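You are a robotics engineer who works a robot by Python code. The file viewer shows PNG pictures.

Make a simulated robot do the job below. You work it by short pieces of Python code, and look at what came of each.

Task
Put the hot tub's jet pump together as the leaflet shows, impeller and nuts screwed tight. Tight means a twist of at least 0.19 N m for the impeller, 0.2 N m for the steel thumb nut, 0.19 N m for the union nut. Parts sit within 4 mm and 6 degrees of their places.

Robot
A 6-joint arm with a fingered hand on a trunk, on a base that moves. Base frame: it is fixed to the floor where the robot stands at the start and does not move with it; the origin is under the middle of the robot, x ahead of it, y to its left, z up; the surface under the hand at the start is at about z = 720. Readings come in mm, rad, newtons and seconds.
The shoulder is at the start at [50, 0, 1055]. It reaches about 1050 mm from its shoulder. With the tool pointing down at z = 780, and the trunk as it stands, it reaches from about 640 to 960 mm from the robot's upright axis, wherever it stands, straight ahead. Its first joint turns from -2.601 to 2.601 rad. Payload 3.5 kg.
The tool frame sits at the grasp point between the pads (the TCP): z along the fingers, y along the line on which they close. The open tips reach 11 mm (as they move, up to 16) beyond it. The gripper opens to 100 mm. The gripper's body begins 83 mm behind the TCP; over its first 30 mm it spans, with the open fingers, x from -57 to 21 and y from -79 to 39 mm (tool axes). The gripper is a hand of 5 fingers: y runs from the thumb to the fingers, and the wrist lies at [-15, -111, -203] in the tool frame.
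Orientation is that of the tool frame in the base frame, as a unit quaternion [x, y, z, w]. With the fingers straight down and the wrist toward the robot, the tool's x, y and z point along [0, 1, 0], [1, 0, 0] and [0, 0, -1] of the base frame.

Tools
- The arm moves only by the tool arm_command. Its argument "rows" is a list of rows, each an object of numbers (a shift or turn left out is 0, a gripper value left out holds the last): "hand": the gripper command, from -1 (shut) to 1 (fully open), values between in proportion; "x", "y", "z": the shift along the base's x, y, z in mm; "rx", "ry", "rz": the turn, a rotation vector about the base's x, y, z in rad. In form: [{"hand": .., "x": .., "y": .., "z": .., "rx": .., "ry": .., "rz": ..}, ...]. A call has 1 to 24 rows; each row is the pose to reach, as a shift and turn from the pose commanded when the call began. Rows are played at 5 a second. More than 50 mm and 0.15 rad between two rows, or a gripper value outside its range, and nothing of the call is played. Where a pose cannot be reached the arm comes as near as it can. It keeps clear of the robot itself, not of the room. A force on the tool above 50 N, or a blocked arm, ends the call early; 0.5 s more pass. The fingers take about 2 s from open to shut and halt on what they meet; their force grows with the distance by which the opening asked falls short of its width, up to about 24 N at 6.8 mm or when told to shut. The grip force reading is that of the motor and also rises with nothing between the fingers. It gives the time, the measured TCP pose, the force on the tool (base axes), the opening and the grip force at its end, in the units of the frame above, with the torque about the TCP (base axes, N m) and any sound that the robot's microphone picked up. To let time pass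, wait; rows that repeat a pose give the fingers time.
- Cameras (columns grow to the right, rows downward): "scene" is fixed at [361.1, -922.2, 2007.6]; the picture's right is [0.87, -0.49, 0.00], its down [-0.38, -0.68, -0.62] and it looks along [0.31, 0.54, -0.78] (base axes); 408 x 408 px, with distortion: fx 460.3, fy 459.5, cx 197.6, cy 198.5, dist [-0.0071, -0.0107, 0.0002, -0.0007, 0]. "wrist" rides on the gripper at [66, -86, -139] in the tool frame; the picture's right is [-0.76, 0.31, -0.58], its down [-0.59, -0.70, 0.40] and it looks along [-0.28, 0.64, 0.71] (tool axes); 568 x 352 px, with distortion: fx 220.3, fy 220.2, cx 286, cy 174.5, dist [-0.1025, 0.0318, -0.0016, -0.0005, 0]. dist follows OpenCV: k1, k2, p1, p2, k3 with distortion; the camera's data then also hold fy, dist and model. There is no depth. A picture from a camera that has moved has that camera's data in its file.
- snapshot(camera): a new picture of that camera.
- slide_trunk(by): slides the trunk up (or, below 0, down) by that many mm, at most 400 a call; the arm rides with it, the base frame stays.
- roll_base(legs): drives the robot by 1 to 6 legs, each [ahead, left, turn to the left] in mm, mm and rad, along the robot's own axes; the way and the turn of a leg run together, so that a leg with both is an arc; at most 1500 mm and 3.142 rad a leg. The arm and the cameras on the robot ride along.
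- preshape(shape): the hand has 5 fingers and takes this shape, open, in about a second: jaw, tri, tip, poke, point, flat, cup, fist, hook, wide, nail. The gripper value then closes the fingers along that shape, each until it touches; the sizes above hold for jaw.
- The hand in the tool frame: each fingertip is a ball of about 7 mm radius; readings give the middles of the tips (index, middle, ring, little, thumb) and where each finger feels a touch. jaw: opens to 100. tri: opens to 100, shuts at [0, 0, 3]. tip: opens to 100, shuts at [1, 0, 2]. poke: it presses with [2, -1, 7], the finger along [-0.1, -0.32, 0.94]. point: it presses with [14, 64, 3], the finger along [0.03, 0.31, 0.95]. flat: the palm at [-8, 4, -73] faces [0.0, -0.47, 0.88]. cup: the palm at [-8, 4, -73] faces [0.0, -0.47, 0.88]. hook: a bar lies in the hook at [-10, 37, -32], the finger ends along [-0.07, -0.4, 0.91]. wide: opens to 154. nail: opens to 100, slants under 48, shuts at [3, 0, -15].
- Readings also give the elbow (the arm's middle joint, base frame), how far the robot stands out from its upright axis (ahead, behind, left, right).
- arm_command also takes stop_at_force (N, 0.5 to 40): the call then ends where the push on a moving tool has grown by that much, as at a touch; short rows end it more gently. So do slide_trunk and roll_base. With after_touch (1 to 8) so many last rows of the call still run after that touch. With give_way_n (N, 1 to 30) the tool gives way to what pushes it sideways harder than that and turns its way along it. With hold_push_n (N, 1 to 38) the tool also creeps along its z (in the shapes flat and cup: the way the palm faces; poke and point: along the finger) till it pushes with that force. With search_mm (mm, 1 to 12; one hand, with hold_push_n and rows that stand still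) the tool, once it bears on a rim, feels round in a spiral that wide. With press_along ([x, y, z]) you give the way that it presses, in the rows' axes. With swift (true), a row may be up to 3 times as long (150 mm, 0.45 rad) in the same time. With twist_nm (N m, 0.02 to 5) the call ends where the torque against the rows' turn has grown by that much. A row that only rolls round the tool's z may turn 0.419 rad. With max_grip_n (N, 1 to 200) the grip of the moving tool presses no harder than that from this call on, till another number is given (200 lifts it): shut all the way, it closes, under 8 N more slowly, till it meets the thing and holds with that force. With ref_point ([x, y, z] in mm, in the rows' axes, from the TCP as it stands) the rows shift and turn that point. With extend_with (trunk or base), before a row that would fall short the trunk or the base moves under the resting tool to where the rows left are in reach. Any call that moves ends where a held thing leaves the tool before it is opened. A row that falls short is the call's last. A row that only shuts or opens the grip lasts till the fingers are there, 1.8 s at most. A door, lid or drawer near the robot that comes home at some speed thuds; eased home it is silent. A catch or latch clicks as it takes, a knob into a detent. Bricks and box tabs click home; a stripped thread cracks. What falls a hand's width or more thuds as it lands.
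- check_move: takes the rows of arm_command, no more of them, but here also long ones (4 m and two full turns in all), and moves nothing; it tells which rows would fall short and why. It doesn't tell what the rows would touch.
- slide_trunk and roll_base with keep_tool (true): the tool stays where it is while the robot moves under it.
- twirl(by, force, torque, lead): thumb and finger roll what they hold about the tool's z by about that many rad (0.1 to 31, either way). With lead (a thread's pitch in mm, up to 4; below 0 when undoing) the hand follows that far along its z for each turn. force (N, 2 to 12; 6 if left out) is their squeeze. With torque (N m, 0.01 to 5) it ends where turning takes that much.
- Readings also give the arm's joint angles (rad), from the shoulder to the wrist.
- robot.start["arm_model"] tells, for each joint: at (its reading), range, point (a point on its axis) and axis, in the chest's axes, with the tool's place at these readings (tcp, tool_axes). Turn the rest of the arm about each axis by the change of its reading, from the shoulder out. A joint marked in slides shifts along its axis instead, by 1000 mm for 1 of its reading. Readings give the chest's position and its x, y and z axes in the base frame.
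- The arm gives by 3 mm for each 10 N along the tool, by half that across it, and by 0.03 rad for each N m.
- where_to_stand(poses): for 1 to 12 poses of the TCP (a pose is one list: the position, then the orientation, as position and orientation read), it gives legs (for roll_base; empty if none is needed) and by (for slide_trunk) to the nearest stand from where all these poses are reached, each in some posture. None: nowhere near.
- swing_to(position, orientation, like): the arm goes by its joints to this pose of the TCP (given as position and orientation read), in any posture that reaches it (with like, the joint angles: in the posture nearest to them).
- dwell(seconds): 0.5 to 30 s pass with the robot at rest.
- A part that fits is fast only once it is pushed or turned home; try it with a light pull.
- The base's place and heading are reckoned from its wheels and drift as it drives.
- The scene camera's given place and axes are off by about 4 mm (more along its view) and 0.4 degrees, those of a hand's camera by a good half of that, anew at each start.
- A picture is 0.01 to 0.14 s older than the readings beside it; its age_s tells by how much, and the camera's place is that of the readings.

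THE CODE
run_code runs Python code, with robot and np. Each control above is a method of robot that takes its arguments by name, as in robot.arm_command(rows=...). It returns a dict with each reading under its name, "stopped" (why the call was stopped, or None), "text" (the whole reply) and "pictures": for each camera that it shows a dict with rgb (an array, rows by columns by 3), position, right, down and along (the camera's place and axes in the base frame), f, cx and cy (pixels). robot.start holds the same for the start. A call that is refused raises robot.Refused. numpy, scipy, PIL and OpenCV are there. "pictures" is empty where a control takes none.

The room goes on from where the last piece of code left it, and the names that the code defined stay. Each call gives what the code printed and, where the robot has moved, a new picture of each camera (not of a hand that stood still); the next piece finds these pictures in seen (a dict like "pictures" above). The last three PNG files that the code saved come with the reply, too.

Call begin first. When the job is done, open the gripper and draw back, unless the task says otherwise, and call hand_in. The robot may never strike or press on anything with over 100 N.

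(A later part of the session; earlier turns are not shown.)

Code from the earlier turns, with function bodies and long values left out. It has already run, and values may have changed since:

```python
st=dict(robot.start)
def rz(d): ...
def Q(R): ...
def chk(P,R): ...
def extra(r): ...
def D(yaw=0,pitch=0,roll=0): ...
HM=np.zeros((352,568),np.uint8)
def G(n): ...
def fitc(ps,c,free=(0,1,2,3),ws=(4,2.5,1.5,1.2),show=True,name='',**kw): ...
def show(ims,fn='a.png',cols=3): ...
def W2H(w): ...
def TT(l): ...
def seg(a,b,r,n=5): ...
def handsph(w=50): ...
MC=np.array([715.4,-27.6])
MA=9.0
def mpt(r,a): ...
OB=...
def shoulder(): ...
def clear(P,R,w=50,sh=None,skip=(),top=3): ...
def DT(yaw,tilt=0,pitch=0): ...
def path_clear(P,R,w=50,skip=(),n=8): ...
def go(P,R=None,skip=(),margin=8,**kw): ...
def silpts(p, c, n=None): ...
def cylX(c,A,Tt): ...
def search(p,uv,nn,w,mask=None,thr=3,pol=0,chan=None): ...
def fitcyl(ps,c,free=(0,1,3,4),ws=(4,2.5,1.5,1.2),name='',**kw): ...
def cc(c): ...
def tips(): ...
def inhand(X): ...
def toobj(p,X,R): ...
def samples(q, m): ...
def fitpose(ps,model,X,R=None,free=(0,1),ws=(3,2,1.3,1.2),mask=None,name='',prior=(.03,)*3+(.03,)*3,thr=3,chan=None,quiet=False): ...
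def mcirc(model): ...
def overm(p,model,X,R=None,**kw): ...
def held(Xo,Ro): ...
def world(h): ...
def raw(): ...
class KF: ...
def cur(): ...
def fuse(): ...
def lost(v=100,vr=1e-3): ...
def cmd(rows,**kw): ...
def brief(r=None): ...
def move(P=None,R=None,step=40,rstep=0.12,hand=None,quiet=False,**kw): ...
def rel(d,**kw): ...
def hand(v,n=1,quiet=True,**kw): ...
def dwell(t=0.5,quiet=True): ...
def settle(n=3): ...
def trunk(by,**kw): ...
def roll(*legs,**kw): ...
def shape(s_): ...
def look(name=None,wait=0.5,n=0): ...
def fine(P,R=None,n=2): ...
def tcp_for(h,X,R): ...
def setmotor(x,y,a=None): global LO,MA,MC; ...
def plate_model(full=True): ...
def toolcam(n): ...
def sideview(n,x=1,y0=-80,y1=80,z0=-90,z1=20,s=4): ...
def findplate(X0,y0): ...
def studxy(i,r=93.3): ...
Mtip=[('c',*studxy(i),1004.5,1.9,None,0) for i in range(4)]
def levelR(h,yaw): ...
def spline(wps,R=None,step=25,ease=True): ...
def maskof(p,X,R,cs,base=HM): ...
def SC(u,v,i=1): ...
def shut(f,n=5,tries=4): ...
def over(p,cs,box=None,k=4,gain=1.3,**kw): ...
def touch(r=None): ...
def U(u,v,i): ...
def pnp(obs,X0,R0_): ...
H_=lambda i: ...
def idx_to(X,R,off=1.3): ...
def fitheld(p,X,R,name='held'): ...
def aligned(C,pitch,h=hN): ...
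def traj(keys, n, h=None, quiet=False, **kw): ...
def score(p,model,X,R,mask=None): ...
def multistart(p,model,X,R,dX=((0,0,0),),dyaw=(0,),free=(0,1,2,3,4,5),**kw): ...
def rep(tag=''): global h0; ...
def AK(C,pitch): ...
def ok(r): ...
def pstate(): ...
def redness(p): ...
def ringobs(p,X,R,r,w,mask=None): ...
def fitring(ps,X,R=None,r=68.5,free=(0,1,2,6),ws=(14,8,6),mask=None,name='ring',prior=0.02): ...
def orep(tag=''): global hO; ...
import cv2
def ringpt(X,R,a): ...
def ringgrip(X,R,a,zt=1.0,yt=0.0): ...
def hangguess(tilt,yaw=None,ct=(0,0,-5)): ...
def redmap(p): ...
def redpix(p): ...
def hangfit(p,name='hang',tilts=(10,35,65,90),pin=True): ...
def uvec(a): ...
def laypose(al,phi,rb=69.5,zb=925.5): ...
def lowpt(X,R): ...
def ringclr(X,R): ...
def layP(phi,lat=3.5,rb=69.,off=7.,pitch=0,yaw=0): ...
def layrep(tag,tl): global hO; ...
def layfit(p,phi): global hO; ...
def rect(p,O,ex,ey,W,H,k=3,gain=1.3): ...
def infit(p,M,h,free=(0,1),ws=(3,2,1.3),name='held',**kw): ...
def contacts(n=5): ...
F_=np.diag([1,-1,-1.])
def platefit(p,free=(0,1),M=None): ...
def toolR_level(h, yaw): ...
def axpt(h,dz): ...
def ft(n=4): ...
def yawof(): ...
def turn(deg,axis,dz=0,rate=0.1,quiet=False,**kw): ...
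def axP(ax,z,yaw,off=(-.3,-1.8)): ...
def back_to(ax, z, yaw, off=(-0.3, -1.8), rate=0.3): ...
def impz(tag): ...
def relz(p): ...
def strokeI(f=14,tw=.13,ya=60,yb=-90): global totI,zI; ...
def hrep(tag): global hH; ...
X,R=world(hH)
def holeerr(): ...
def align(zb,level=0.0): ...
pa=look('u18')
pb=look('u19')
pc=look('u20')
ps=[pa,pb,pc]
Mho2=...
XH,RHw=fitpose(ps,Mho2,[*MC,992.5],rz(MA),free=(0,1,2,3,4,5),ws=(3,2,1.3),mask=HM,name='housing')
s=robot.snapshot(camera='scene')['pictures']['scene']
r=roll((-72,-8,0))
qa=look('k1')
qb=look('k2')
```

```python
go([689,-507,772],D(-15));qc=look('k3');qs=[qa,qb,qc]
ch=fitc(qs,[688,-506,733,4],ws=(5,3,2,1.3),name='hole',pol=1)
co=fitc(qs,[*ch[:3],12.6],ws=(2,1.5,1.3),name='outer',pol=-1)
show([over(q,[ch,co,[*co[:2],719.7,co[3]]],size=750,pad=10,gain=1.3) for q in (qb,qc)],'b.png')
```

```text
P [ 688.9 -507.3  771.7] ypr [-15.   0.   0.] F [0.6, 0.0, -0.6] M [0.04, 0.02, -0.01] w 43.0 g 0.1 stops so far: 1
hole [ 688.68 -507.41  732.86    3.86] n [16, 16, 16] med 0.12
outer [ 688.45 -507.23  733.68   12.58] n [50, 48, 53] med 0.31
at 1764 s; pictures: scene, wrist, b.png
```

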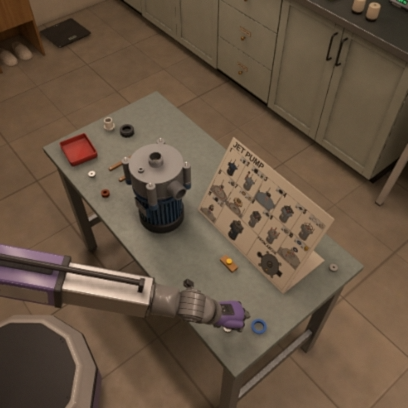

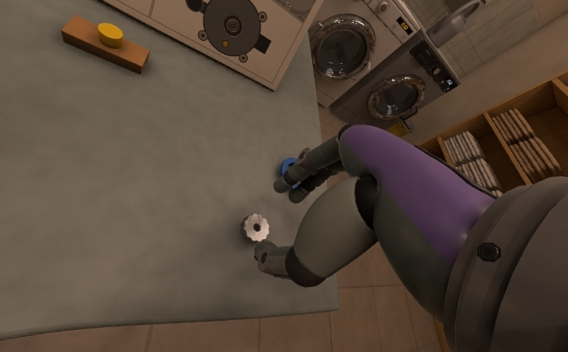

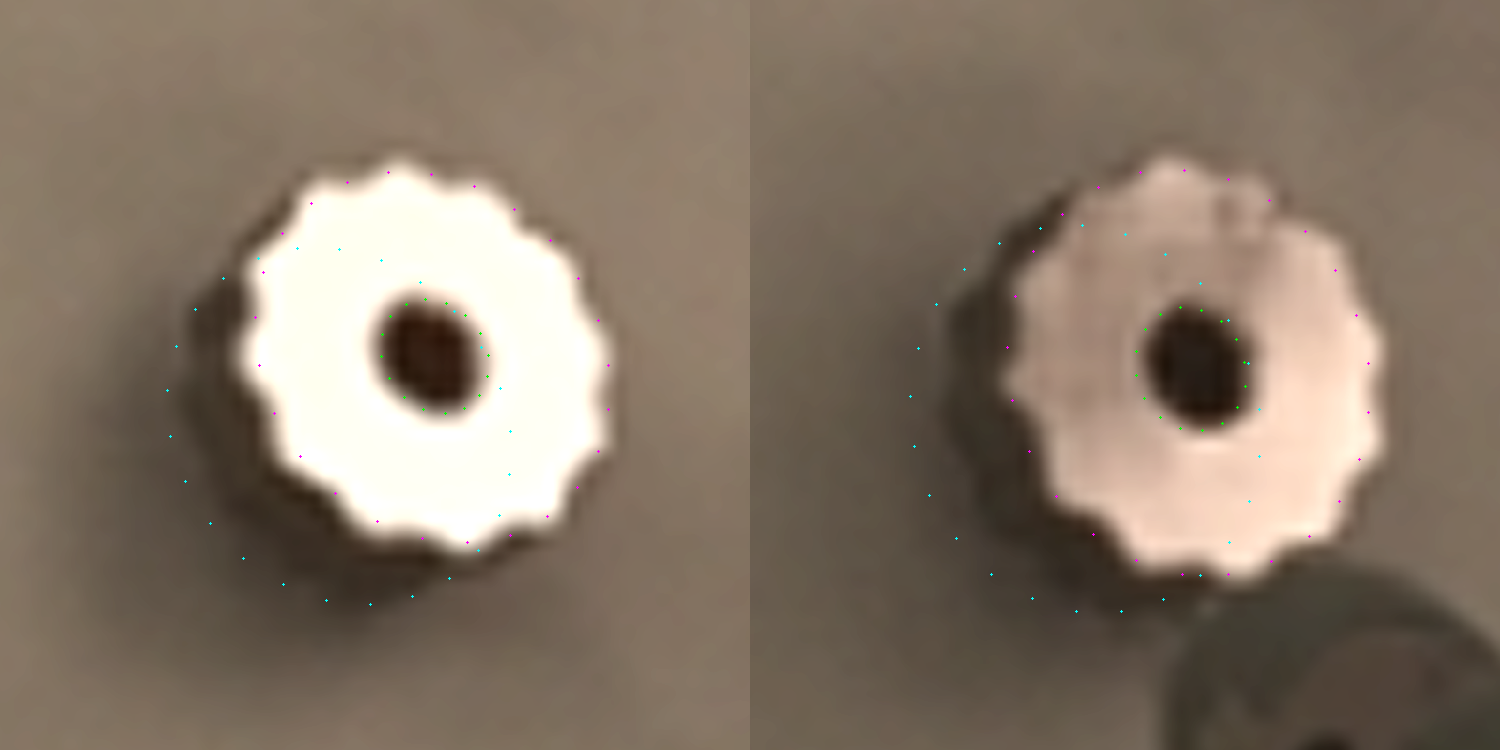

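```python
Mnu=[('c',0,0,0,3.85,None,1)];Mnu2=Mnu+[('c',0,0,0,12.65,None,0)]
def picknut(X,yaw,f=8,zt=732.0):
    global hN_
    Rt=D(yaw);hand(W2H(38),2,max_grip_n=200);Pw=np.array([X[0],X[1],0])-Rt@np.array([-.2,-.6,0])
    r=move([*Pw[:2],750],Rt,quiet=True);p=look('kk');X2,_=fitpose(p,Mnu2,[X[0],X[1],733],np.eye(3),free=(0,1),ws=(3,2,1.3),name='nut',mask=HM)
    if np.linalg.norm(X2[:2]-X[:2])<3: Pw[:2]+=X2[:2]-X[:2]
    r=move([*Pw[:2],zt],Rt,step=4,stop_at_force=3)
    r=shut(f);zg=cur()[0][2]
    r=rel([0,0,10],step=3);a=ft(1)
    p=look('kl');cxy=contacts(3)
    hN_=(np.array([*cxy,zg-733.]),F_);hN_=infit(p,Mnu2,hN_,ws=(4,2.5,1.3));h1=infit(p,Mnu,hN_,ws=(2,1.3),name='hole')
    show([overm(p,Mnu2,*world(hN_),size=700,pad=14,gain=1.5)],'b.png');return p
p=picknut(np.array([688.6,-507.3]),-15)
```

```text
nut X [ 689.18 -507.71  733.  ] axis [0. 0.] yaw 0.0 n [79] med 0.29
P [ 690.  -507.4  732. ] ypr [-15.   0.   0.] F [0.1, -0.9, 0.0] M [0.03, -0.01, -0.03] w 38.2 g 0.0 stops so far: 1
P [ 690.1 -507.3  732.1] ypr [-15.   0.   0.] F [-0.2, 0.5, 0.4] M [-0.06, -0.02, 0.0] w 19.4 g 6.5 mean force: [-0.02, -0.05, 0.18] | touch: [[7.8, 10.1, 3.9], [-6.5, 9.2, 4.1], -, -, [2.2, -14.4, 3.4]] | stops so far: 1
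P [ 689.9 -507.3  742.2] ypr [-15.    0.1   0. ] F [-0.4, -0.5, 0.2] M [0.01, -0.03, -0.01] w 18.3 g 6.9 touch: [[6.1, 10.2, 3.0], [-5.2, 9.9, 3.2], -, -, [2.5, -13.1, 3.6]] | stops so far: 1
F [ 0.06 -0.19 -0.18] M [0.   0.   0.04]
contacts [[7.1, 10.1, 3.9], [-6.1, 9.6, 3.9], [1.8, -14.6, 2.7]] centre [ 0.96 -1.46] r 13.13
held [ 0.1  -0.67 -0.94] axis [0. 0.]
hole [ 0.09 -0.59 -0.94] axis [0. 0.]
at 1773 s; pictures: scene, wrist, b.png
```

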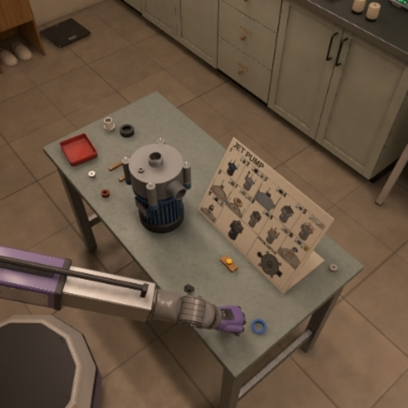

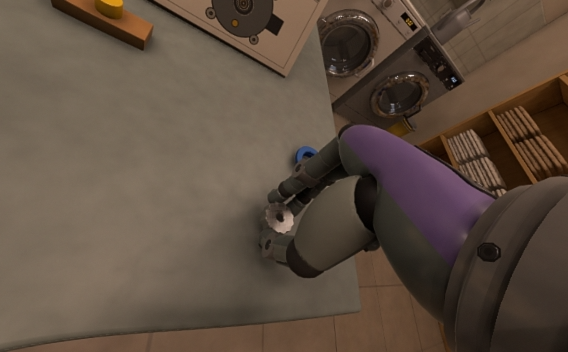

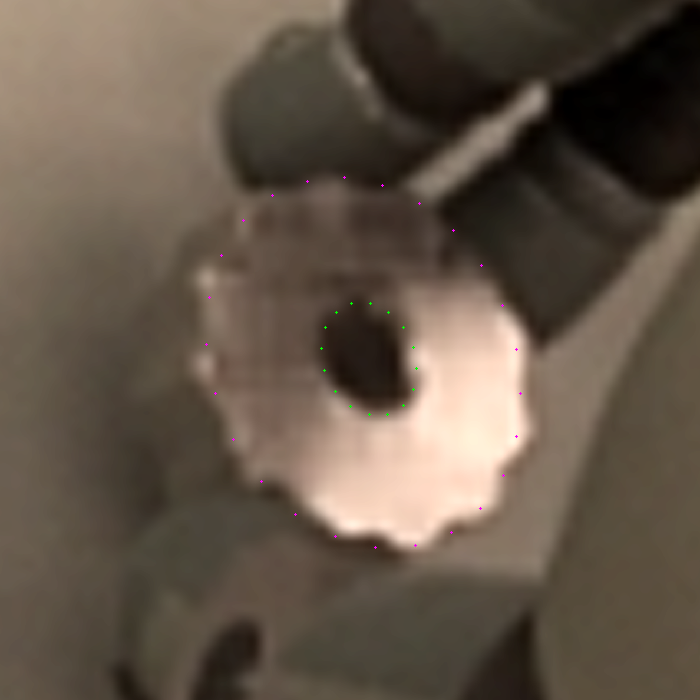

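```python
hN_=(np.array([.5,-1.0,-1.6]),F_);Rt=D(-6)
r=spline([[690,-495,780],[690,-300,830],[680,-270,1050]],Rt,step=24);assert not r['stopped']
S2=mpt(93.3,225);r=spline([tcp_for(hN_,[*S2,1050],Rt)],step=16);settle(1)
def housefit(p,free=(0,1,5),ws=(3,2,1.3)):
    X,R=fitpose(p,Mho2,[*MC,992.3],rz(MA),free=free,ws=ws,mask=HM,name='housing');return X,R
p=look('k4');XH,RHw=housefit(p,ws=(8,5,3,2,1.3))
Xt,Rtp=fitpose(p,Mtip,[*XH[:2],0.3],RHw,free=(0,1,5),ws=(2.5,2,1.3),mask=HM,name='tips')
h1=infit(p,Mnu2,hN_,ws=(2.5,1.3));cxy=contacts(3)
show([overm(p,Mho2+[('c',*(93.3*uvec(45+90*i))[:2],12.5,1.9,None,0) for i in range(4)],XH,RHw,size=900,pad=10)],'b.png')
```

```text
P [ 680.  -269.7 1050.2] ypr [-6.  -0.1  0. ] F [0.1, -0.2, -1.0] M [0.0, -0.01, 0.01] w 17.0 g 8.3 touch: [[8.2, 9.8, 3.0], [-7.0, 9.4, 4.4], -, -, [0.5, -14.4, 3.4]] | stops so far: 1
P [ 663.  -115.  1048.5] ypr [-6.  -0.1  0. ] F [-0.2, -0.3, 0.2] M [-0.02, 0.01, -0.03] w 17.5 g 5.2 touch: [[6.7, 9.6, 4.2], [-5.9, 8.7, 4.5], -, -, [0.7, -15.6, 2.9]] | stops so far: 1
housing X [717.43 -40.05 992.3 ] axis [0. 0.] yaw 8.12 n [498] med 0.34
tips X [717.01 -41.03   0.3 ] axis [0. 0.] yaw 8.09 n [43] med 0.14
held [ 0.09 -1.44 -1.6 ] axis [0. 0.]
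contacts [[7.2, 9.1, 4.0], [-5.6, 9.2, 4.3], [0.7, -15.0, 2.8]] centre [ 0.71 -2.09] r 12.91
at 1785 s; pictures: scene, wrist, b.png
```

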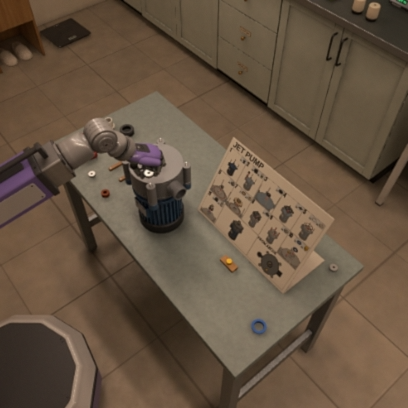

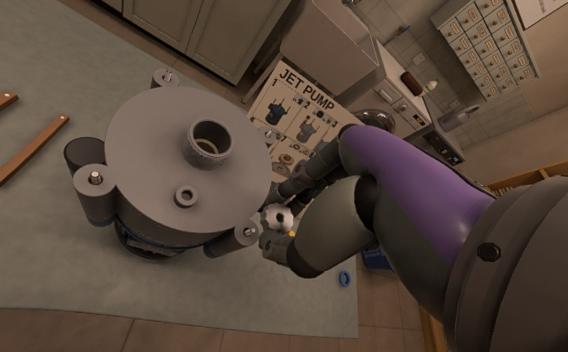

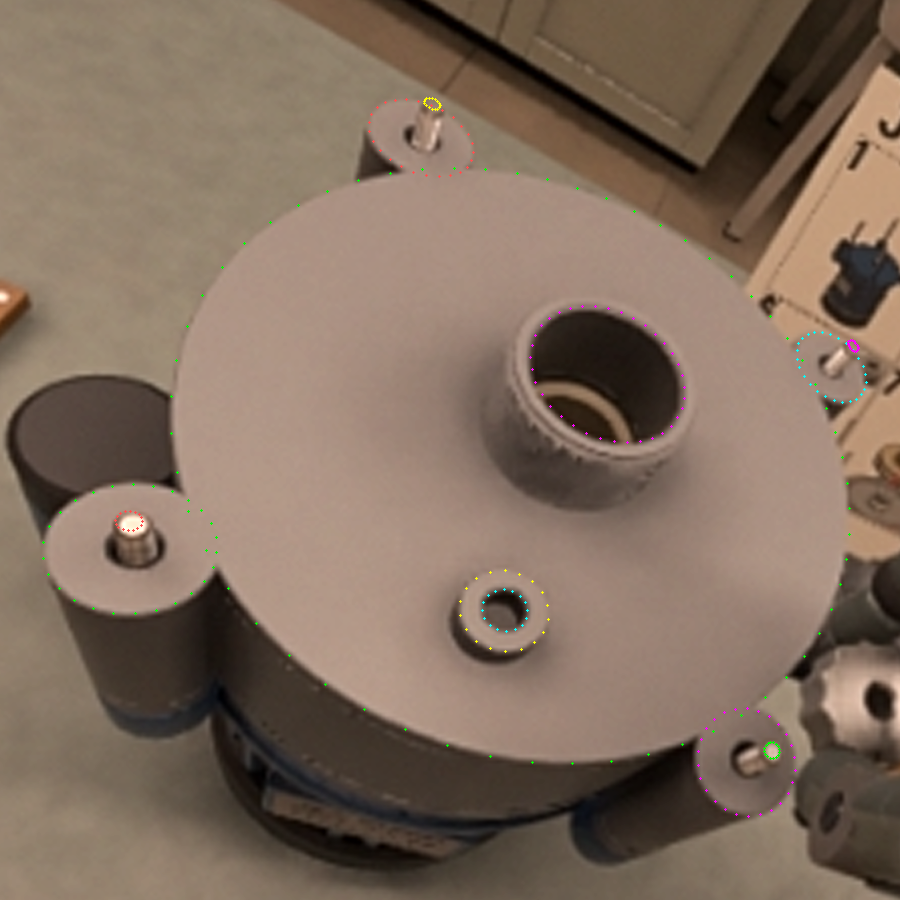

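```python
setmotor(717.1,-40.8,8.1)
def studfit(p,i):
    S=mpt(93.3,45+90*i);c=fitc(p,[*S,1004.8,1.9],free=(0,1),ws=(2,1.5,1.2),name='tip',mask=HM)
    l=fitc(p,[*S,992.3,13.1],free=(0,1),ws=(2.5,1.5,1.2),name='lug',mask=HM);return c[:2],l[:2]
def nutfit(p):
    global hN_
    h1=infit(p,Mnu2,hN_,ws=(2.5,1.3));hN_=h1;return h1
S,L=studfit(p,2);print(mpt(93.3,225))
hN_=(np.array([.3,-1.6,-1.6]),F_)
r=move(tcp_for(hN_,[*S,1032],Rt),Rt,step=8);p=look('k5');S,L=studfit(p,2);nutfit(p);print(world(hN_)[0])
show([over(p,[[*world(hN_)[0],12.6],[*S,1004.8,1.9],[*L,992.3,13.1]],size=700,pad=8,gain=1.4)],'b.png')
```

```text
tip [ 661.15 -114.95 1004.8     1.9 ] n [16] med 0.05
lug [ 661.47 -114.58  992.3    13.1 ] n [39] med 0.21
[ 661.08 -115.41]
P [ 662.7 -115.4 1030.5] ypr [-6.   0.  -0.1] F [0.0, 0.4, 0.0] M [-0.01, 0.0, -0.01] w 17.5 g 5.3 touch: [[7.4, 9.3, 3.9], [-6.0, 8.4, 4.1], -, -, [1.0, -15.1, 2.8]] | stops so far: 1
tip [ 659.57 -116.89 1004.8     1.9 ] n [10] med 0.09
lug [ 661.22 -113.5   992.3    13.1 ] n [28] med 0.14
held [ 0.05 -1.39 -1.6 ] axis [0. 0.]
[ 661.32 -115.18 1032.22]
at 1787 s; pictures: scene, wrist, b.png
```

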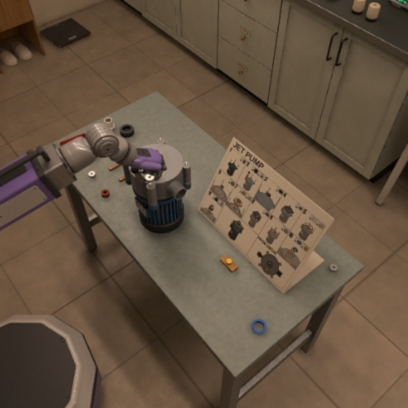

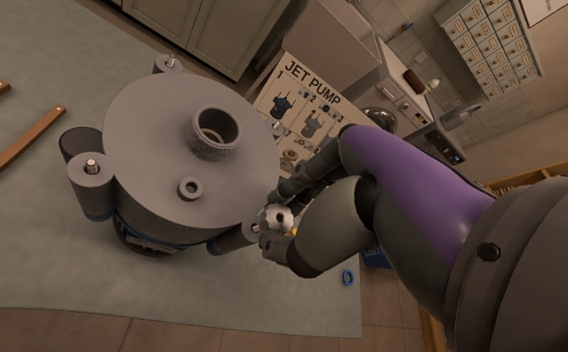

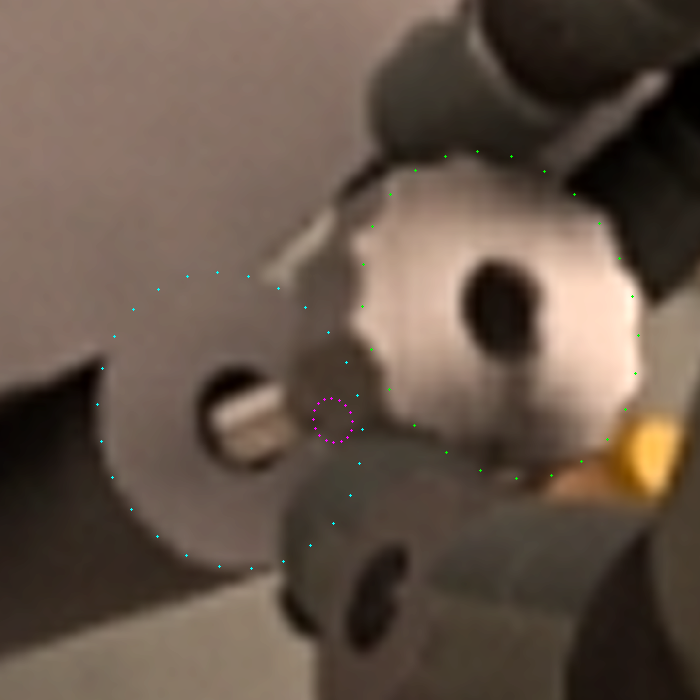

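```python
def holeof(X,R,i): return (X+R@(93.3*uvec(45+90*i)))[:2]
offS=np.array([661.15,-114.95])-holeof(XH,RHw,2)
XH2,RH2=housefit(p);S=holeof(XH2,RH2,2)+offS;print(S)
S=(S+[661.15,-114.95])/2
r=move(tcp_for(hN_,[*S,1023],Rt),Rt,step=5)
r=rel([0,0,-16],step=1.2,stop_at_force=2.5);a=ft(1)
p=look('k6');nutfit(p);XH2,RH2=housefit(p);print(holeof(XH2,RH2,2)+offS,world(hN_)[0])
show([over(p,[[*world(hN_)[0],12.6],[*S,992.3,13.1]],size=700,pad=8,gain=1.4)],'b.png')
```

```text
housing X [717.14 -39.56 992.3 ] axis [0. 0.] yaw 8.13 n [508] med 0.34
[ 660.86 -114.47]
P [ 662.5 -114.8 1021.4] ypr [-6. -0. -0.] F [0.5, 0.6, -0.8] M [0.02, -0.02, -0.01] w 17.5 g 5.6 touch: [[6.9, 9.1, 3.8], [-6.4, 8.5, 4.5], -, -, [1.4, -15.3, 2.8]] | stops so far: 1
P [ 662.6 -115.2 1006.3] ypr [-6. -0. -0.] F [0.4, -0.4, 1.2] M [0.0, 0.02, 0.0] w 17.0 g 7.3 touch: [[6.3, 9.6, 3.0], [-6.0, 8.5, 4.3], -, -, [2.1, -15.1, 2.7]] | stops so far: 1 | stopped in row 14: force
F [-0.55  0.17  0.89] M [-0.01  0.01  0.05]
held [ 0.11 -1.28 -1.6 ] axis [0. 0.]
housing X [716.95 -40.56 992.3 ] axis [0. 0.] yaw 8.01 n [418] med 0.49
[ 660.52 -115.35] [ 661.42 -115.21 1007.9 ]
at 1792 s; pictures: scene, wrist, b.png
```

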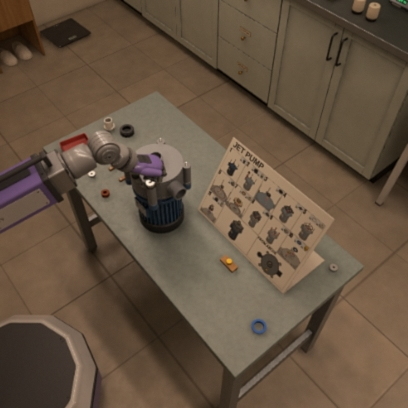

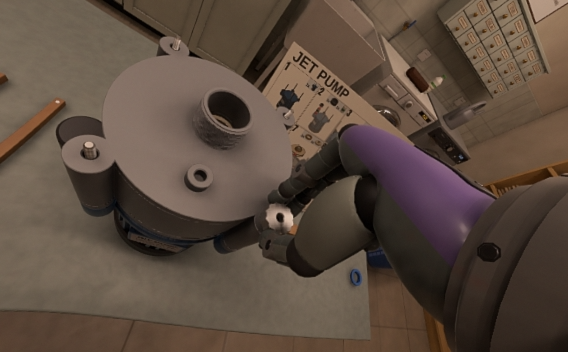

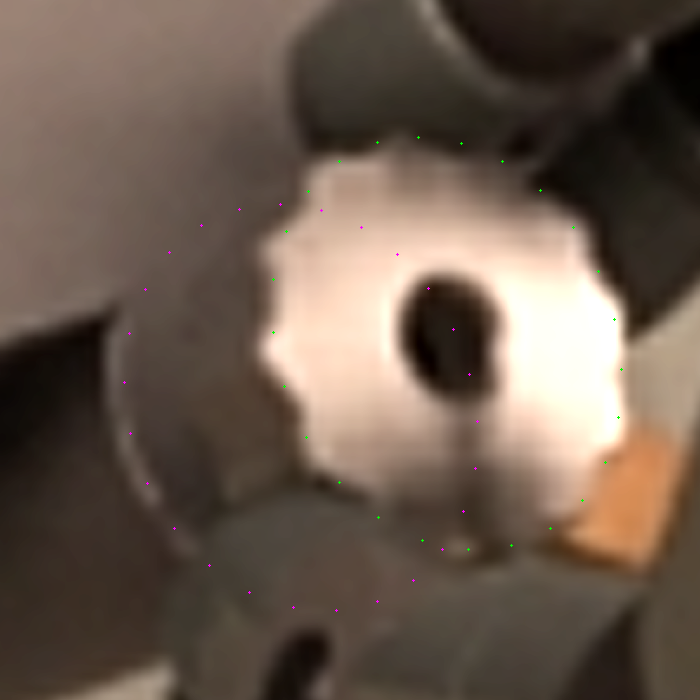

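```python
AXn=np.array([661.1,-115.2])
for yw in (60,-90): P,R=axP(AXn,1005.3,yw,(.2,-1.3));print(yw,clear(P,R,38,skip=('stud2','lug2','motor')),chk(P,R)['text'][:150].split('\n')[0])
r=hand(-1,2,max_grip_n=10)
r=turn(-84,AXn,hold_push_n=2,twist_nm=0.12);a=ft(2)
p=look('k7');nutfit(p);print(world(hN_)[0])
```

```text
60 ([(32, 'shaft', 'hand'), (44, 'outlet', 'hand'), (86, 'lug1', 'hand')], 'L', 583, 'wr', 85) every row is in reach
-90 ([(27, 'shaft', 'hand'), (41, 'outlet', 'hand'), (76, 'lug1', 'hand')], 'L', 608, 'wr', 103) every row is in reach
P [ 660.7 -116.8 1006.7] ypr [-89.8  -0.3   0.1] F [-0.5, -1.3, 1.1] M [0.0, -0.02, 0.06] w 19.1 g 9.7 touch: [[6.7, 10.1, 3.6], [-5.8, 9.6, 2.9], -, -, [0.5, -13.7, 3.0]] | stops so far: 1
F [-1.03 -0.1   1.62] M [-0.01  0.01  0.05]
held [-0.42 -0.11 -1.6 ] axis [0. 0.]
[ 660.28 -116.68 1008.3 ]
at 1798 s; pictures: scene, wrist
```

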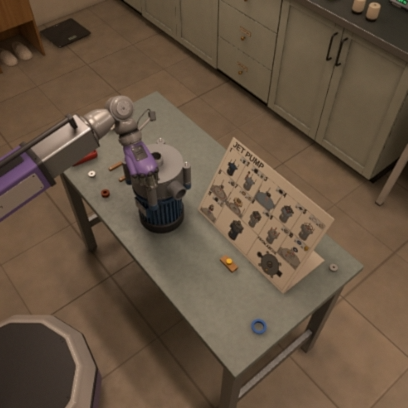

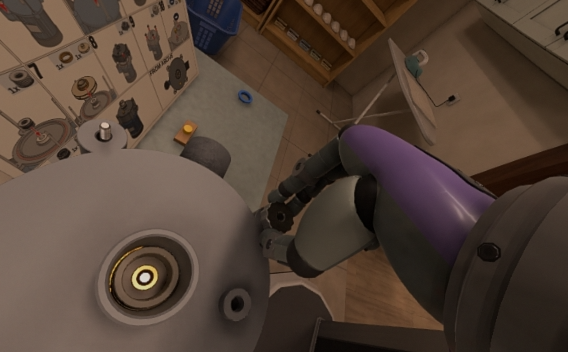

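```python
def strokeN(ax,z,f=15,tw=.12,ya=60,yb=-90,off=(0,-.8),wo=36,dz=-.4):
    hand(W2H(wo),3,max_grip_n=200)
    r=back_to(ax,z,ya,off,rate=.14)
    r=hand(-1,3,max_grip_n=f)
    if r['grip_force']<.7*f: r=hand(-1,3)
    y0=yawof();r=turn(yb-y0,ax,dz=dz,rate=.12,twist_nm=tw);return r,y0-yawof()
tot=84;zN=1006.0
for k in range(6):
    r,d=strokeN(AXn,zN);tot+=d;zN=max(1005.0,zN-d/360);print('total',round(tot))
    if r['stopped']: break
a=ft(2)
```

```text
P [ 660.3 -115.6 1005.3] ypr [-90.    0.3   0.1] F [-0.7, -1.0, -0.3] M [-0.03, 0.01, 0.0] w 18.6 g 10.6 touch: [[6.6, 12.2, 4.9], [-6.2, 11.1, 4.4], -, -, [0.3, -12.4, 2.1]] | stops so far: 1
total 234
P [ 661.4 -116.1 1005.9] ypr [-90.1  -0.   -0.2] F [1.4, -0.5, 0.8] M [-0.02, -0.01, 0.04] w 18.1 g 12.6 touch: [[5.8, 9.6, 3.7], [-7.8, 10.9, 2.6], -, -, [0.0, -14.0, 3.5]] | stops so far: 1
total 384
P [ 660.5 -114.7 1004.3] ypr [-90.1  -0.1  -0. ] F [4.8, -3.4, -0.1] M [0.01, -0.03, 0.02] w 18.9 g 15.3 touch: [[6.8, 11.7, 2.0], [-7.3, 12.2, 4.2], -, -, [-1.3, -13.6, 3.2]] | stops so far: 1
total 534
P [ 660.9 -116.7 1004.1] ypr [-90.    0.7  -0.2] F [-0.4, -1.7, 1.4] M [0.0, 0.01, 0.02] w 17.1 g 15.3 touch: [[6.9, 9.8, 3.8], [-5.9, 9.0, 2.2], -, -, [1.0, -14.1, 1.7]] | stops so far: 1
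total 685
P [ 661.  -117.1 1004.2] ypr [-90.1   0.   -0. ] F [-1.4, 3.3, 0.4] M [-0.01, 0.04, 0.02] w 19.0 g 15.2 touch: [[5.7, 10.6, 2.7], [-4.9, 10.4, 3.1], -, -, [0.4, -13.8, 1.6]] | stops so far: 1
total 835
P [ 661.4 -115.6 1005. ] ypr [-90.    0.1  -0.1] F [3.7, 1.7, -0.2] M [0.0, -0.03, 0.01] w 19.0 g 15.2 touch: [[6.0, 11.1, 3.2], [-8.4, 10.8, 2.5], -, -, [-0.2, -12.7, 2.8]] | stops so far: 1
total 985
F [3.58 1.16 0.17] M [ 0.02 -0.01  0.01]
at 1879 s; pictures: scene, wrist
```

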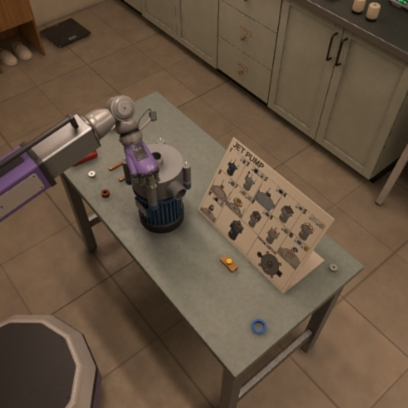

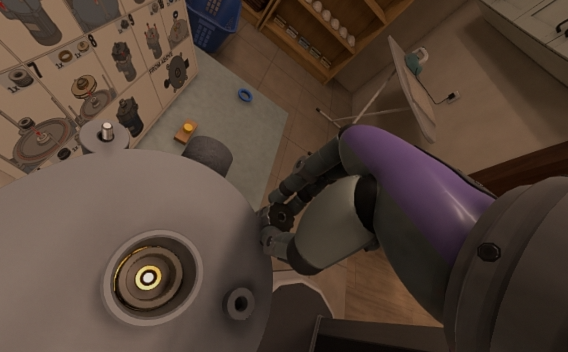

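```python
hand(W2H(38),3,max_grip_n=200);r=back_to(AXn,1006.3,-6,(0,-.8),rate=.14);pa=look('k8')
r=rel([0,0,30],step=10,quiet=True);go([640,-160,1030],D(5));pb=look('k9')
go([610,-125,1030],D(-10));pc=look('k10')
ps=[pa,pb,pc];XH2,RH2=fitpose(ps,Mho2,[*MC,992.3],rz(MA),free=(0,1,2,5),ws=(3,2,1.3),mask=HM,name='housing')
X,R=fitpose(ps,Mnu2,[*AXn,1006],np.eye(3),free=(0,1,2),ws=(3,2,1.3),name='nut')
show([over(q,[[*X,12.6],[*X[:2],XH2[2],13.1]],size=500,pad=10,gain=1.7) for q in (G('k6'),pa,pb,pc)],'b.png',cols=2)
```

```text
P [ 640.2 -160.1 1030.3] ypr [ 5. -0.  0.] F [-0.5, 1.2, 0.2] M [0.0, 0.02, 0.0] w 37.9 g 0.1 stops so far: 1
Traceback (most recent call last):
  File "code198", line 4, in <module>
    go([610,-125,1030],D(-10));pc=look('k10')
    ~~^^^^^^^^^^^^^^^^^^^^^^^^
  File "code18", line 14, in go
    if not t.startswith('every row is in reach'): raise Exception('reach: '+t[:400])
                                                  ^^^^^^^^^^^^^^^^^^^^^^^^^^^^^^^^^^
Exception: reach: would fall short: row 2, 3 (row 2: joint 3 at its end (1 is at the shoulder); short by 17.0 mm and 0.087 rad; the last pose is in reach with the trunk moved by -100.0 mm; with extend_with the robot looks for a place from which the rows are in reach)
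fingertips at the last pose, as now bent (base frame): [[637.0, -120.0, 1026.0], [634.0, -137.0, 1026.0], [589.0, -144.0, 1071.0], [589.0, -154.0, 107
at 1887 s; pictures: scene, wrist
```

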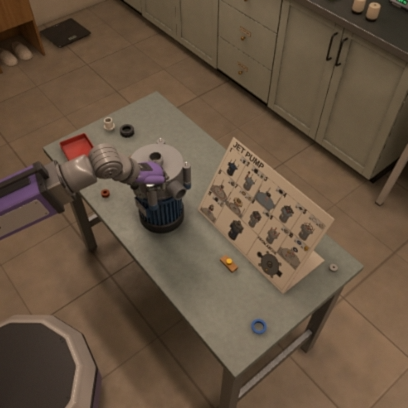

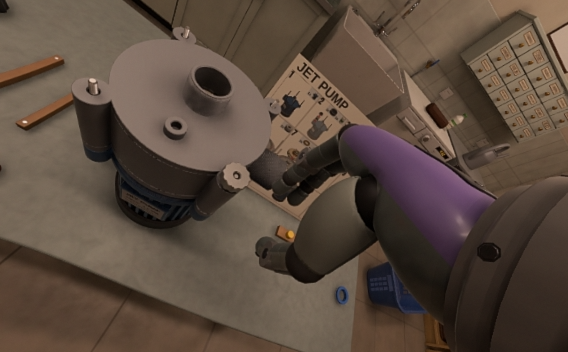

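```python
ps=[pa,pb];XH2,RH2=fitpose(ps,Mho2,[*MC,992.3],rz(MA),free=(0,1,2,5),ws=(3,2,1.3),mask=HM,name='housing')
X,R=fitpose(ps,Mnu2,[*AXn,1005],np.eye(3),free=(0,1,2),ws=(3,2,1.3),name='nut')
def nutz(p,i,z0=1005):
    Xh_,Rh_=fitpose(p,Mho2,[*MC,992.3],rz(MA),free=(0,1,5),ws=(3,2,1.3),mask=HM,quiet=True);S=holeof(Xh_,Rh_,i)+offS
    X,_=fitpose(p,Mnu2,[*S,z0],np.eye(3),free=(2,),ws=(4,2.5,1.3),quiet=True);return round(X[2],2)
print([nutz(q,2,z) for q,z in ((G('k6'),1008),(pa,1005),(pb,1005))])
show([over(q,[[*X,12.6],[*X[:2],XH2[2],13.1]],size=500,pad=10,gain=1.7) for q in (G('k6'),pa,pb)],'b.png',cols=3)
```

```text
housing X [718.17 -40.16 991.01] axis [0. 0.] yaw 8.23 n [474, 488] med 0.25
nut X [ 661.38 -115.38 1006.38] axis [0. 0.] yaw 0.0 n [94, 87] med 0.38
[np.float64(1008.25), np.float64(1006.76), np.float64(1006.17)]
at 1887 s; pictures: b.png
```

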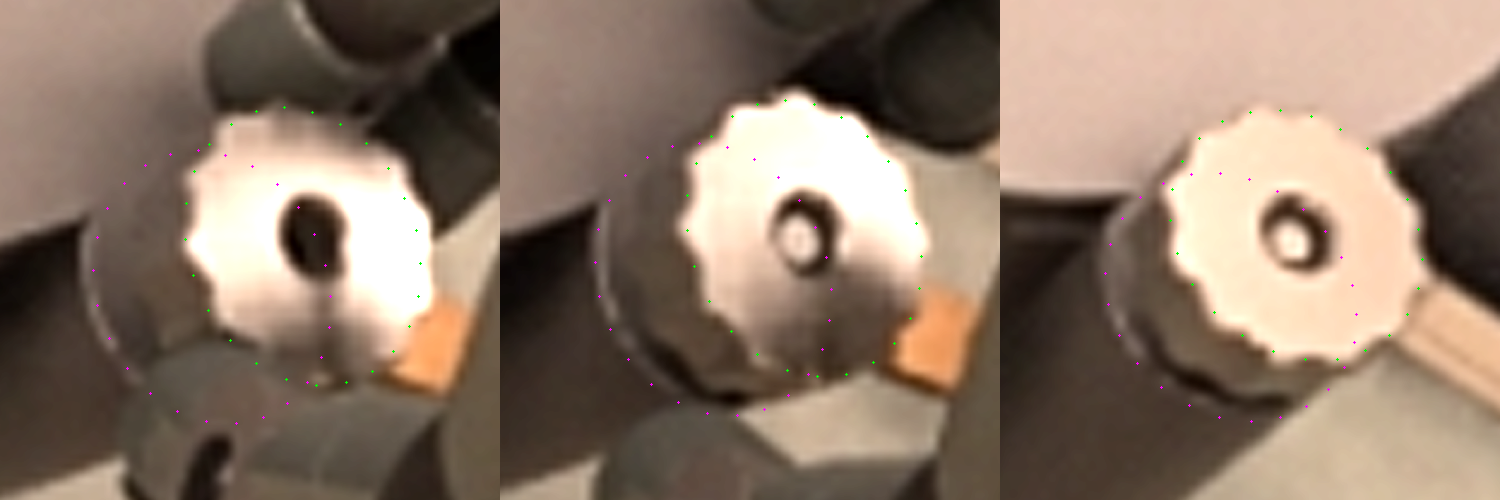

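```python
AXn=np.array([661.0,-115.4])
go(axP(AXn,1030,-6,(0,-.8))[0],D(-6),skip=('stud2','lug2','motor'));r=move(axP(AXn,1004.6,-6,(0,-.8))[0],D(-6),step=5,stop_at_force=3)
zN=1004.7
for k in range(5):
    r,d=strokeN(AXn,zN,dz=-.2);tot+=d;print('total',round(tot))
    if r['stopped']: break
a=ft(2)
```

```text
P [ 661.6 -115.6 1030. ] ypr [-6.  0.  0.] F [-0.7, -0.5, -0.7] M [-0.04, 0.01, -0.02] w 37.9 g 0.0 stops so far: 1
P [ 661.9 -115.2 1004.7] ypr [-6.  0.  0.] F [0.5, -0.5, -0.1] M [-0.03, -0.01, 0.0] w 37.9 g 0.1 stops so far: 1
P [ 660.4 -116.4 1004.3] ypr [-90.1  -0.1  -0.1] F [-3.7, 2.3, -0.4] M [0.0, 0.01, 0.06] w 11.7 g 14.3 touch: [[7.9, 9.7, 2.8], [-6.8, 8.3, 1.9], -, -, [-0.5, -14.1, 2.8]] | stops so far: 1
total 1135
P [ 661.6 -115.5 1004.5] ypr [-18.6   0.1   0.2] F [0.1, 1.9, 0.4] M [0.02, 0.01, 0.1] w 15.2 g 14.4 touch: [[7.7, 11.4, 4.7], [-7.1, 10.3, 3.0], -, -, [2.0, -12.5, 3.1]] | stops so far: 1 | stopped in row 13: the torque grew by the amount asked; the commanded pose is now the measured one
total 1214
F [ 0.02  0.68 -0.05] M [ 0.03 -0.01  0.1 ]
at 1911 s; pictures: scene, wrist
```

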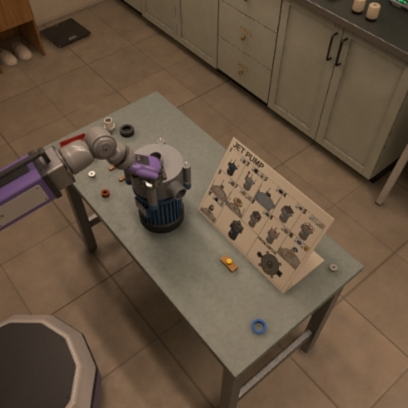

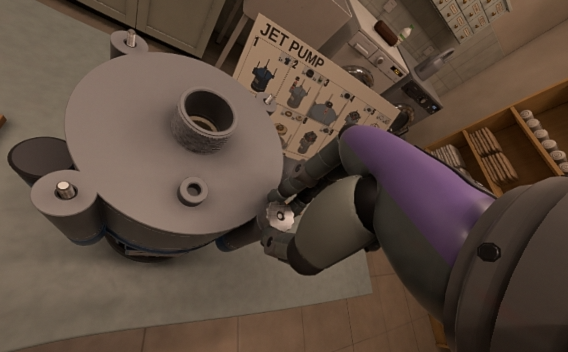

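```python
def tighten(ax,goal=.26,stepdeg=5,n=10):
    r=hand(-1,3,max_grip_n=200);a=ft(2);hist=[a[5]]
    for k in range(n):
        if a[5]>=goal: 
            a=ft(3)
            if a[5]>=goal-.015: break
        r=turn(-stepdeg,ax,rate=.03,quiet=True);a=ft(2);print('   yaw',round(yawof(),1),'w',st['gripper_width'],'g',st['grip_force'],extra(st));hist.append(a[5])
        if r['stopped'] or yawof()<-92: break
    return a
a=tighten(AXn)
```

```text
F [-2.16 -2.32  0.05] M [ 0.01 -0.03  0.14]
F [-2.3  -2.22  0.32] M [-0.01  0.02  0.18]
   yaw -23.5 w 14.0 g 24.3 mean force: [-2.38, -2.23, 0.45] | touch: [[7.3, 11.6, 4.0], [-5.4, 9.4, 3.5], -, -, [2.4, -13.1, 3.0]] | stops so far: 1
F [-2.96 -1.41  0.2 ] M [-0.03  0.    0.18]
   yaw -28.6 w 14.0 g 24.2 mean force: [-3.09, -1.41, 0.1] | touch: [[8.0, 11.1, 4.3], [-7.0, 10.3, 2.5], -, -, [2.3, -13.1, 3.5]] | stops so far: 1
F [-2.24 -1.78  0.12] M [-0.01 -0.04  0.22]
   yaw -33.5 w 13.5 g 24.1 mean force: [-1.59, -1.88, -0.15] | touch: [[6.8, 11.4, 4.0], [-6.9, 9.8, 4.0], -, -, [2.4, -12.6, 2.3]] | stops so far: 1
F [-0.63  0.3   0.02] M [-0.03 -0.04  0.21]
   yaw -38.5 w 12.7 g 23.7 mean force: [-0.69, -0.05, 0.15] | touch: [[7.7, 10.7, 4.5], [-6.7, 9.5, 3.7], -, -, [1.2, -13.2, 3.4]] | stops so far: 1
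F [-1.4  -0.5  -0.23] M [-0.04 -0.02  0.2 ]
   yaw -43.4 w 13.6 g 24.3 mean force: [-1.57, -0.43, -0.25] | touch: [[4.9, 12.2, 3.6], [-6.5, 11.2, 4.1], -, -, [1.6, -13.1, 3.8]] | stops so far: 1
F [-1.82  0.03 -0.26] M [-0.03 -0.01  0.19]
   yaw -48.4 w 13.9 g 24.2 mean force: [-2.13, -0.17, -0.23] | touch: [[8.0, 11.6, 4.0], [-8.1, 8.9, 3.0], -, -, [0.8, -13.3, 2.4]] | stops so far: 1
F [-5.35 -0.58  0.09] M [-0.01 -0.01  0.22]
   yaw -53.4 w 13.6 g 24.0 mean force: [-4.98, -0.25, 0.12] | touch: [[6.2, 11.8, 3.9], [-8.4, 10.1, 2.8], -, -, [0.4, -12.7, 2.6]] | stops so far: 1
F [-3.7   0.7   0.06] M [-0.02  0.01  0.29]
   yaw -58.4 w 13.6 g 24.0 mean force: [-3.86, 0.84, 0.01] | touch: [[6.7, 12.5, 3.8], [-8.8, 9.5, 3.5], -, -, [0.7, -12.1, 2.4]] | stops so far: 1
F [-3.84 -0.26 -0.09] M [-0.01 -0.01  0.23]
F [-4.93 -0.66 -0.07] M [-0.01  0.    0.28]
   yaw -63.3 w 13.6 g 23.8 mean force: [-4.88, -0.73, -0.15] | touch: [[6.6, 12.4, 4.1], [-7.5, 10.4, 2.2], -, -, [0.9, -13.3, 2.6]] | stops so far: 1
F [-4.84 -0.79  0.01] M [-0.03  0.    0.29]
at 1934 s; pictures: scene, wrist
```

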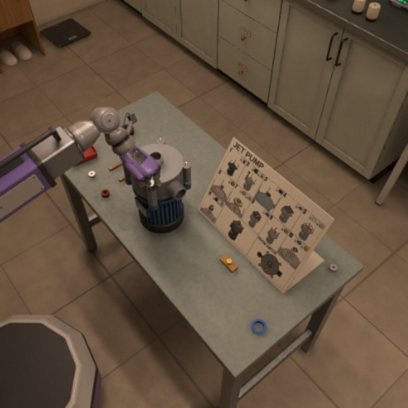

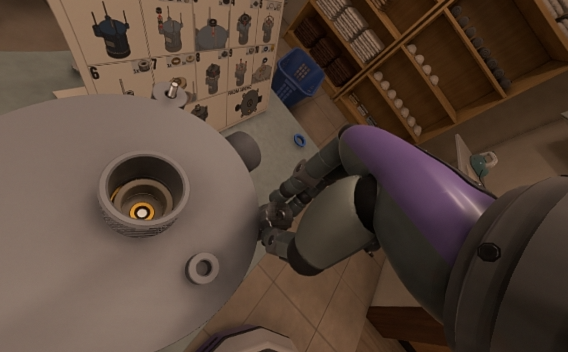

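```python
hand(W2H(38),4,quiet=False);r=rel([0,0,45],step=12,quiet=True)
OB['stud2']=(*mpt(93.3,225),890,1007,14)
go([665,-100,1070],D(-6));pa=look('k11');print('nut z',nutz(pa,2,1005))
go([640,200,1070],D(25));go([600,225,830],D(20));settle(1);qa=look('k12')
go([575,235,790],D(35));qb=look('k13')
show([over(q,[[577,252,731,14]],size=750,pad=30) for q in (qa,qb)],'b.png')
```

```text
P [ 660.  -115.7 1003.9] ypr [-62.9  -0.1   0.2] F [0.4, -0.4, 0.5] M [-0.02, 0.0, -0.01] w 37.6 g 0.0 mean force: [-0.66, -0.17, -0.3] | stops so far: 1
P [ 665.4  -99.8 1070.3] ypr [-6.   0.1  0.1] F [0.8, -0.1, 0.0] M [0.03, -0.02, 0.03] w 37.6 g 0.0 stops so far: 1
nut z 1006.38
P [ 640.   199.8 1069.7] ypr [25.   0.1  0.1] F [-0.4, 0.1, 0.9] M [-0.03, 0.05, 0.02] w 37.6 g 0.1 stops so far: 1
P [599.6 225.1 829.9] ypr [20.1  0.1 -0.1] F [-0.3, -0.1, 0.7] M [0.04, -0.02, 0.0] w 37.7 g 0.0 stops so far: 1
P [574.9 234.7 789.9] ypr [35. -0.  0.] F [0.6, -0.1, 1.1] M [-0.01, 0.01, 0.01] w 37.7 g 0.1 stops so far: 1
at 1948 s; pictures: scene, wrist, b.png
```

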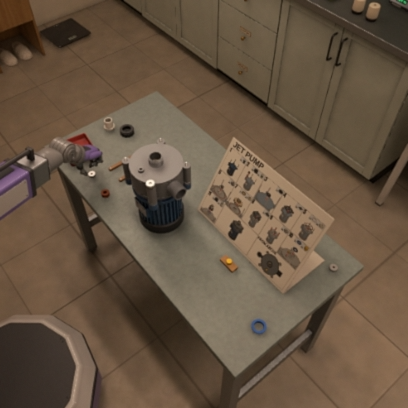

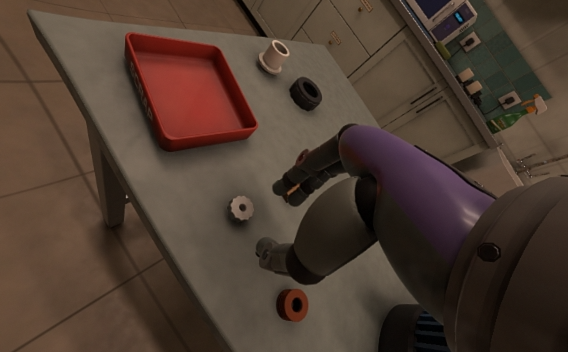

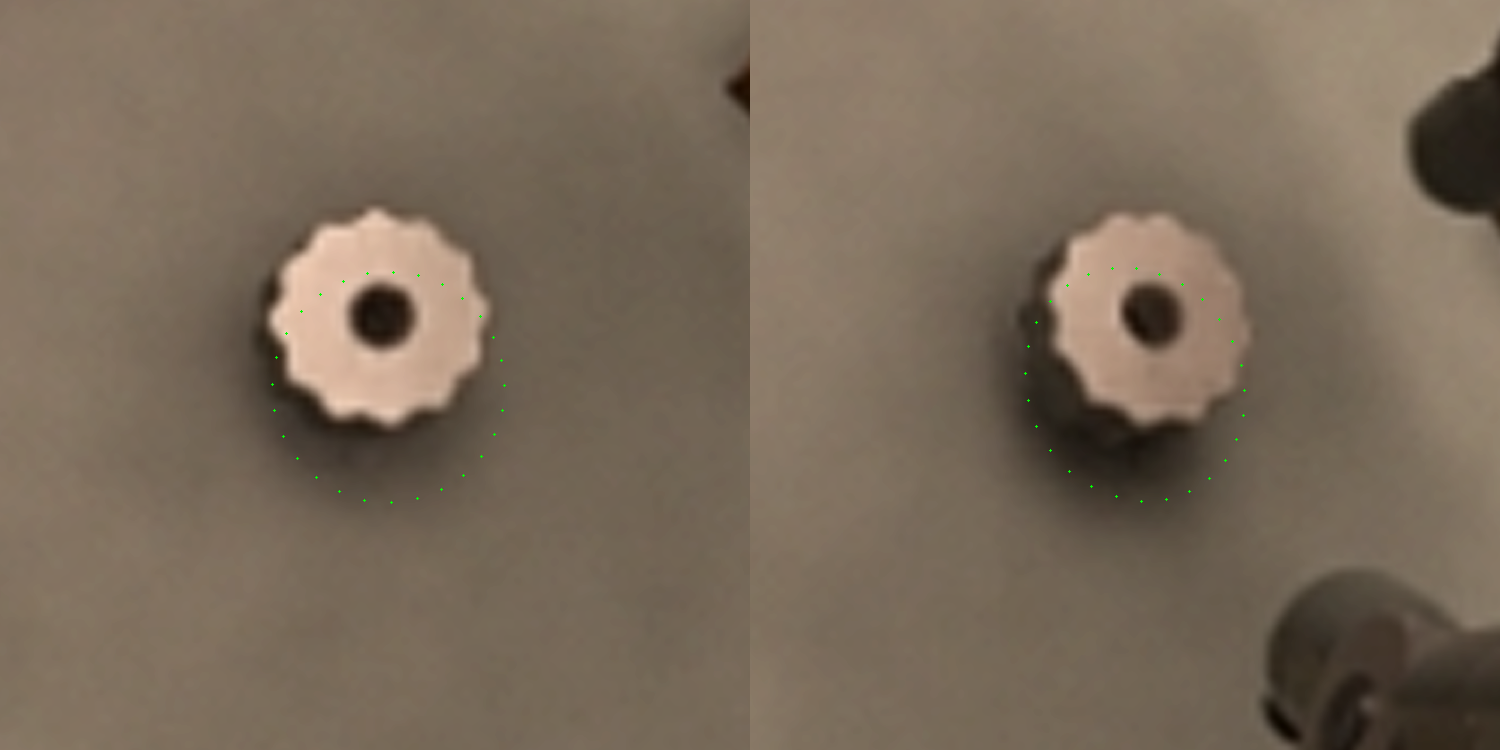

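```python
qs=[qa,qb]
X,_=fitpose(qs,Mnu2,[581,260,733],np.eye(3),free=(0,1),ws=(5,3,2,1.3),name='nut')
ch=fitc(qs,[*X,3.85],ws=(2,1.3),name='hole',pol=1)
print(clear([*X[:2],732],D(25),38))
go([*X[:2],770],D(25))
p=picknut(X,25)
```

```text
nut X [580.97 258.77 733.  ] axis [0. 0.] yaw 0.0 n [67, 75] med 0.34
hole [580.39 258.59 734.38   3.85] n [16, 16] med 0.18
([(15, 'table', 'hand'), (20, 'tray', 'hand'), (139, 'cup', 'hand')], 'L', 563, 'wr', 35)
P [580.9 258.9 770.2] ypr [25. -0. -0.] F [-0.2, -0.2, 0.1] M [0.02, 0.0, 0.0] w 37.7 g 0.0 stops so far: 1
nut X [580.96 258.41 733.  ] axis [0. 0.] yaw 0.0 n [75] med 0.33
P [581.5 258.9 732. ] ypr [25. -0. -0.] F [0.9, 0.3, 0.3] M [-0.01, -0.02, 0.0] w 37.6 g 0.1 stops so far: 1
P [581.6 259.  732.1] ypr [25. -0. -0.] F [-0.2, 0.7, -0.2] M [-0.01, 0.01, 0.0] w 19.6 g 6.6 mean force: [-0.29, -0.04, 1.07] | touch: [[5.9, 10.4, 3.4], [-4.5, 10.9, 4.5], -, -, [0.2, -14.9, 4.4]] | stops so far: 1
P [581.7 258.9 741.9] ypr [25.  -0.1 -0.1] F [0.1, 0.0, 0.6] M [0.0, -0.03, 0.04] w 16.5 g 8.3 touch: [[5.7, 10.2, 3.1], [-4.7, 10.4, 4.3], -, -, [0.2, -14.5, 3.0]] | stops so far: 1
F [ 0.28  0.04 -0.56] M [-0.03 -0.01 -0.04]
contacts [[6.2, 10.0, 3.2], [-4.6, 10.0, 3.9], [0.5, -14.2, 2.6]] centre [ 0.85 -1.49] r 12.68
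held [ 0.42 -1.11 -0.93] axis [0. 0.]
hole [ 1.13 -1.39 -0.93] axis [0. 0.]
at 1958 s; pictures: scene, wrist, b.png
```

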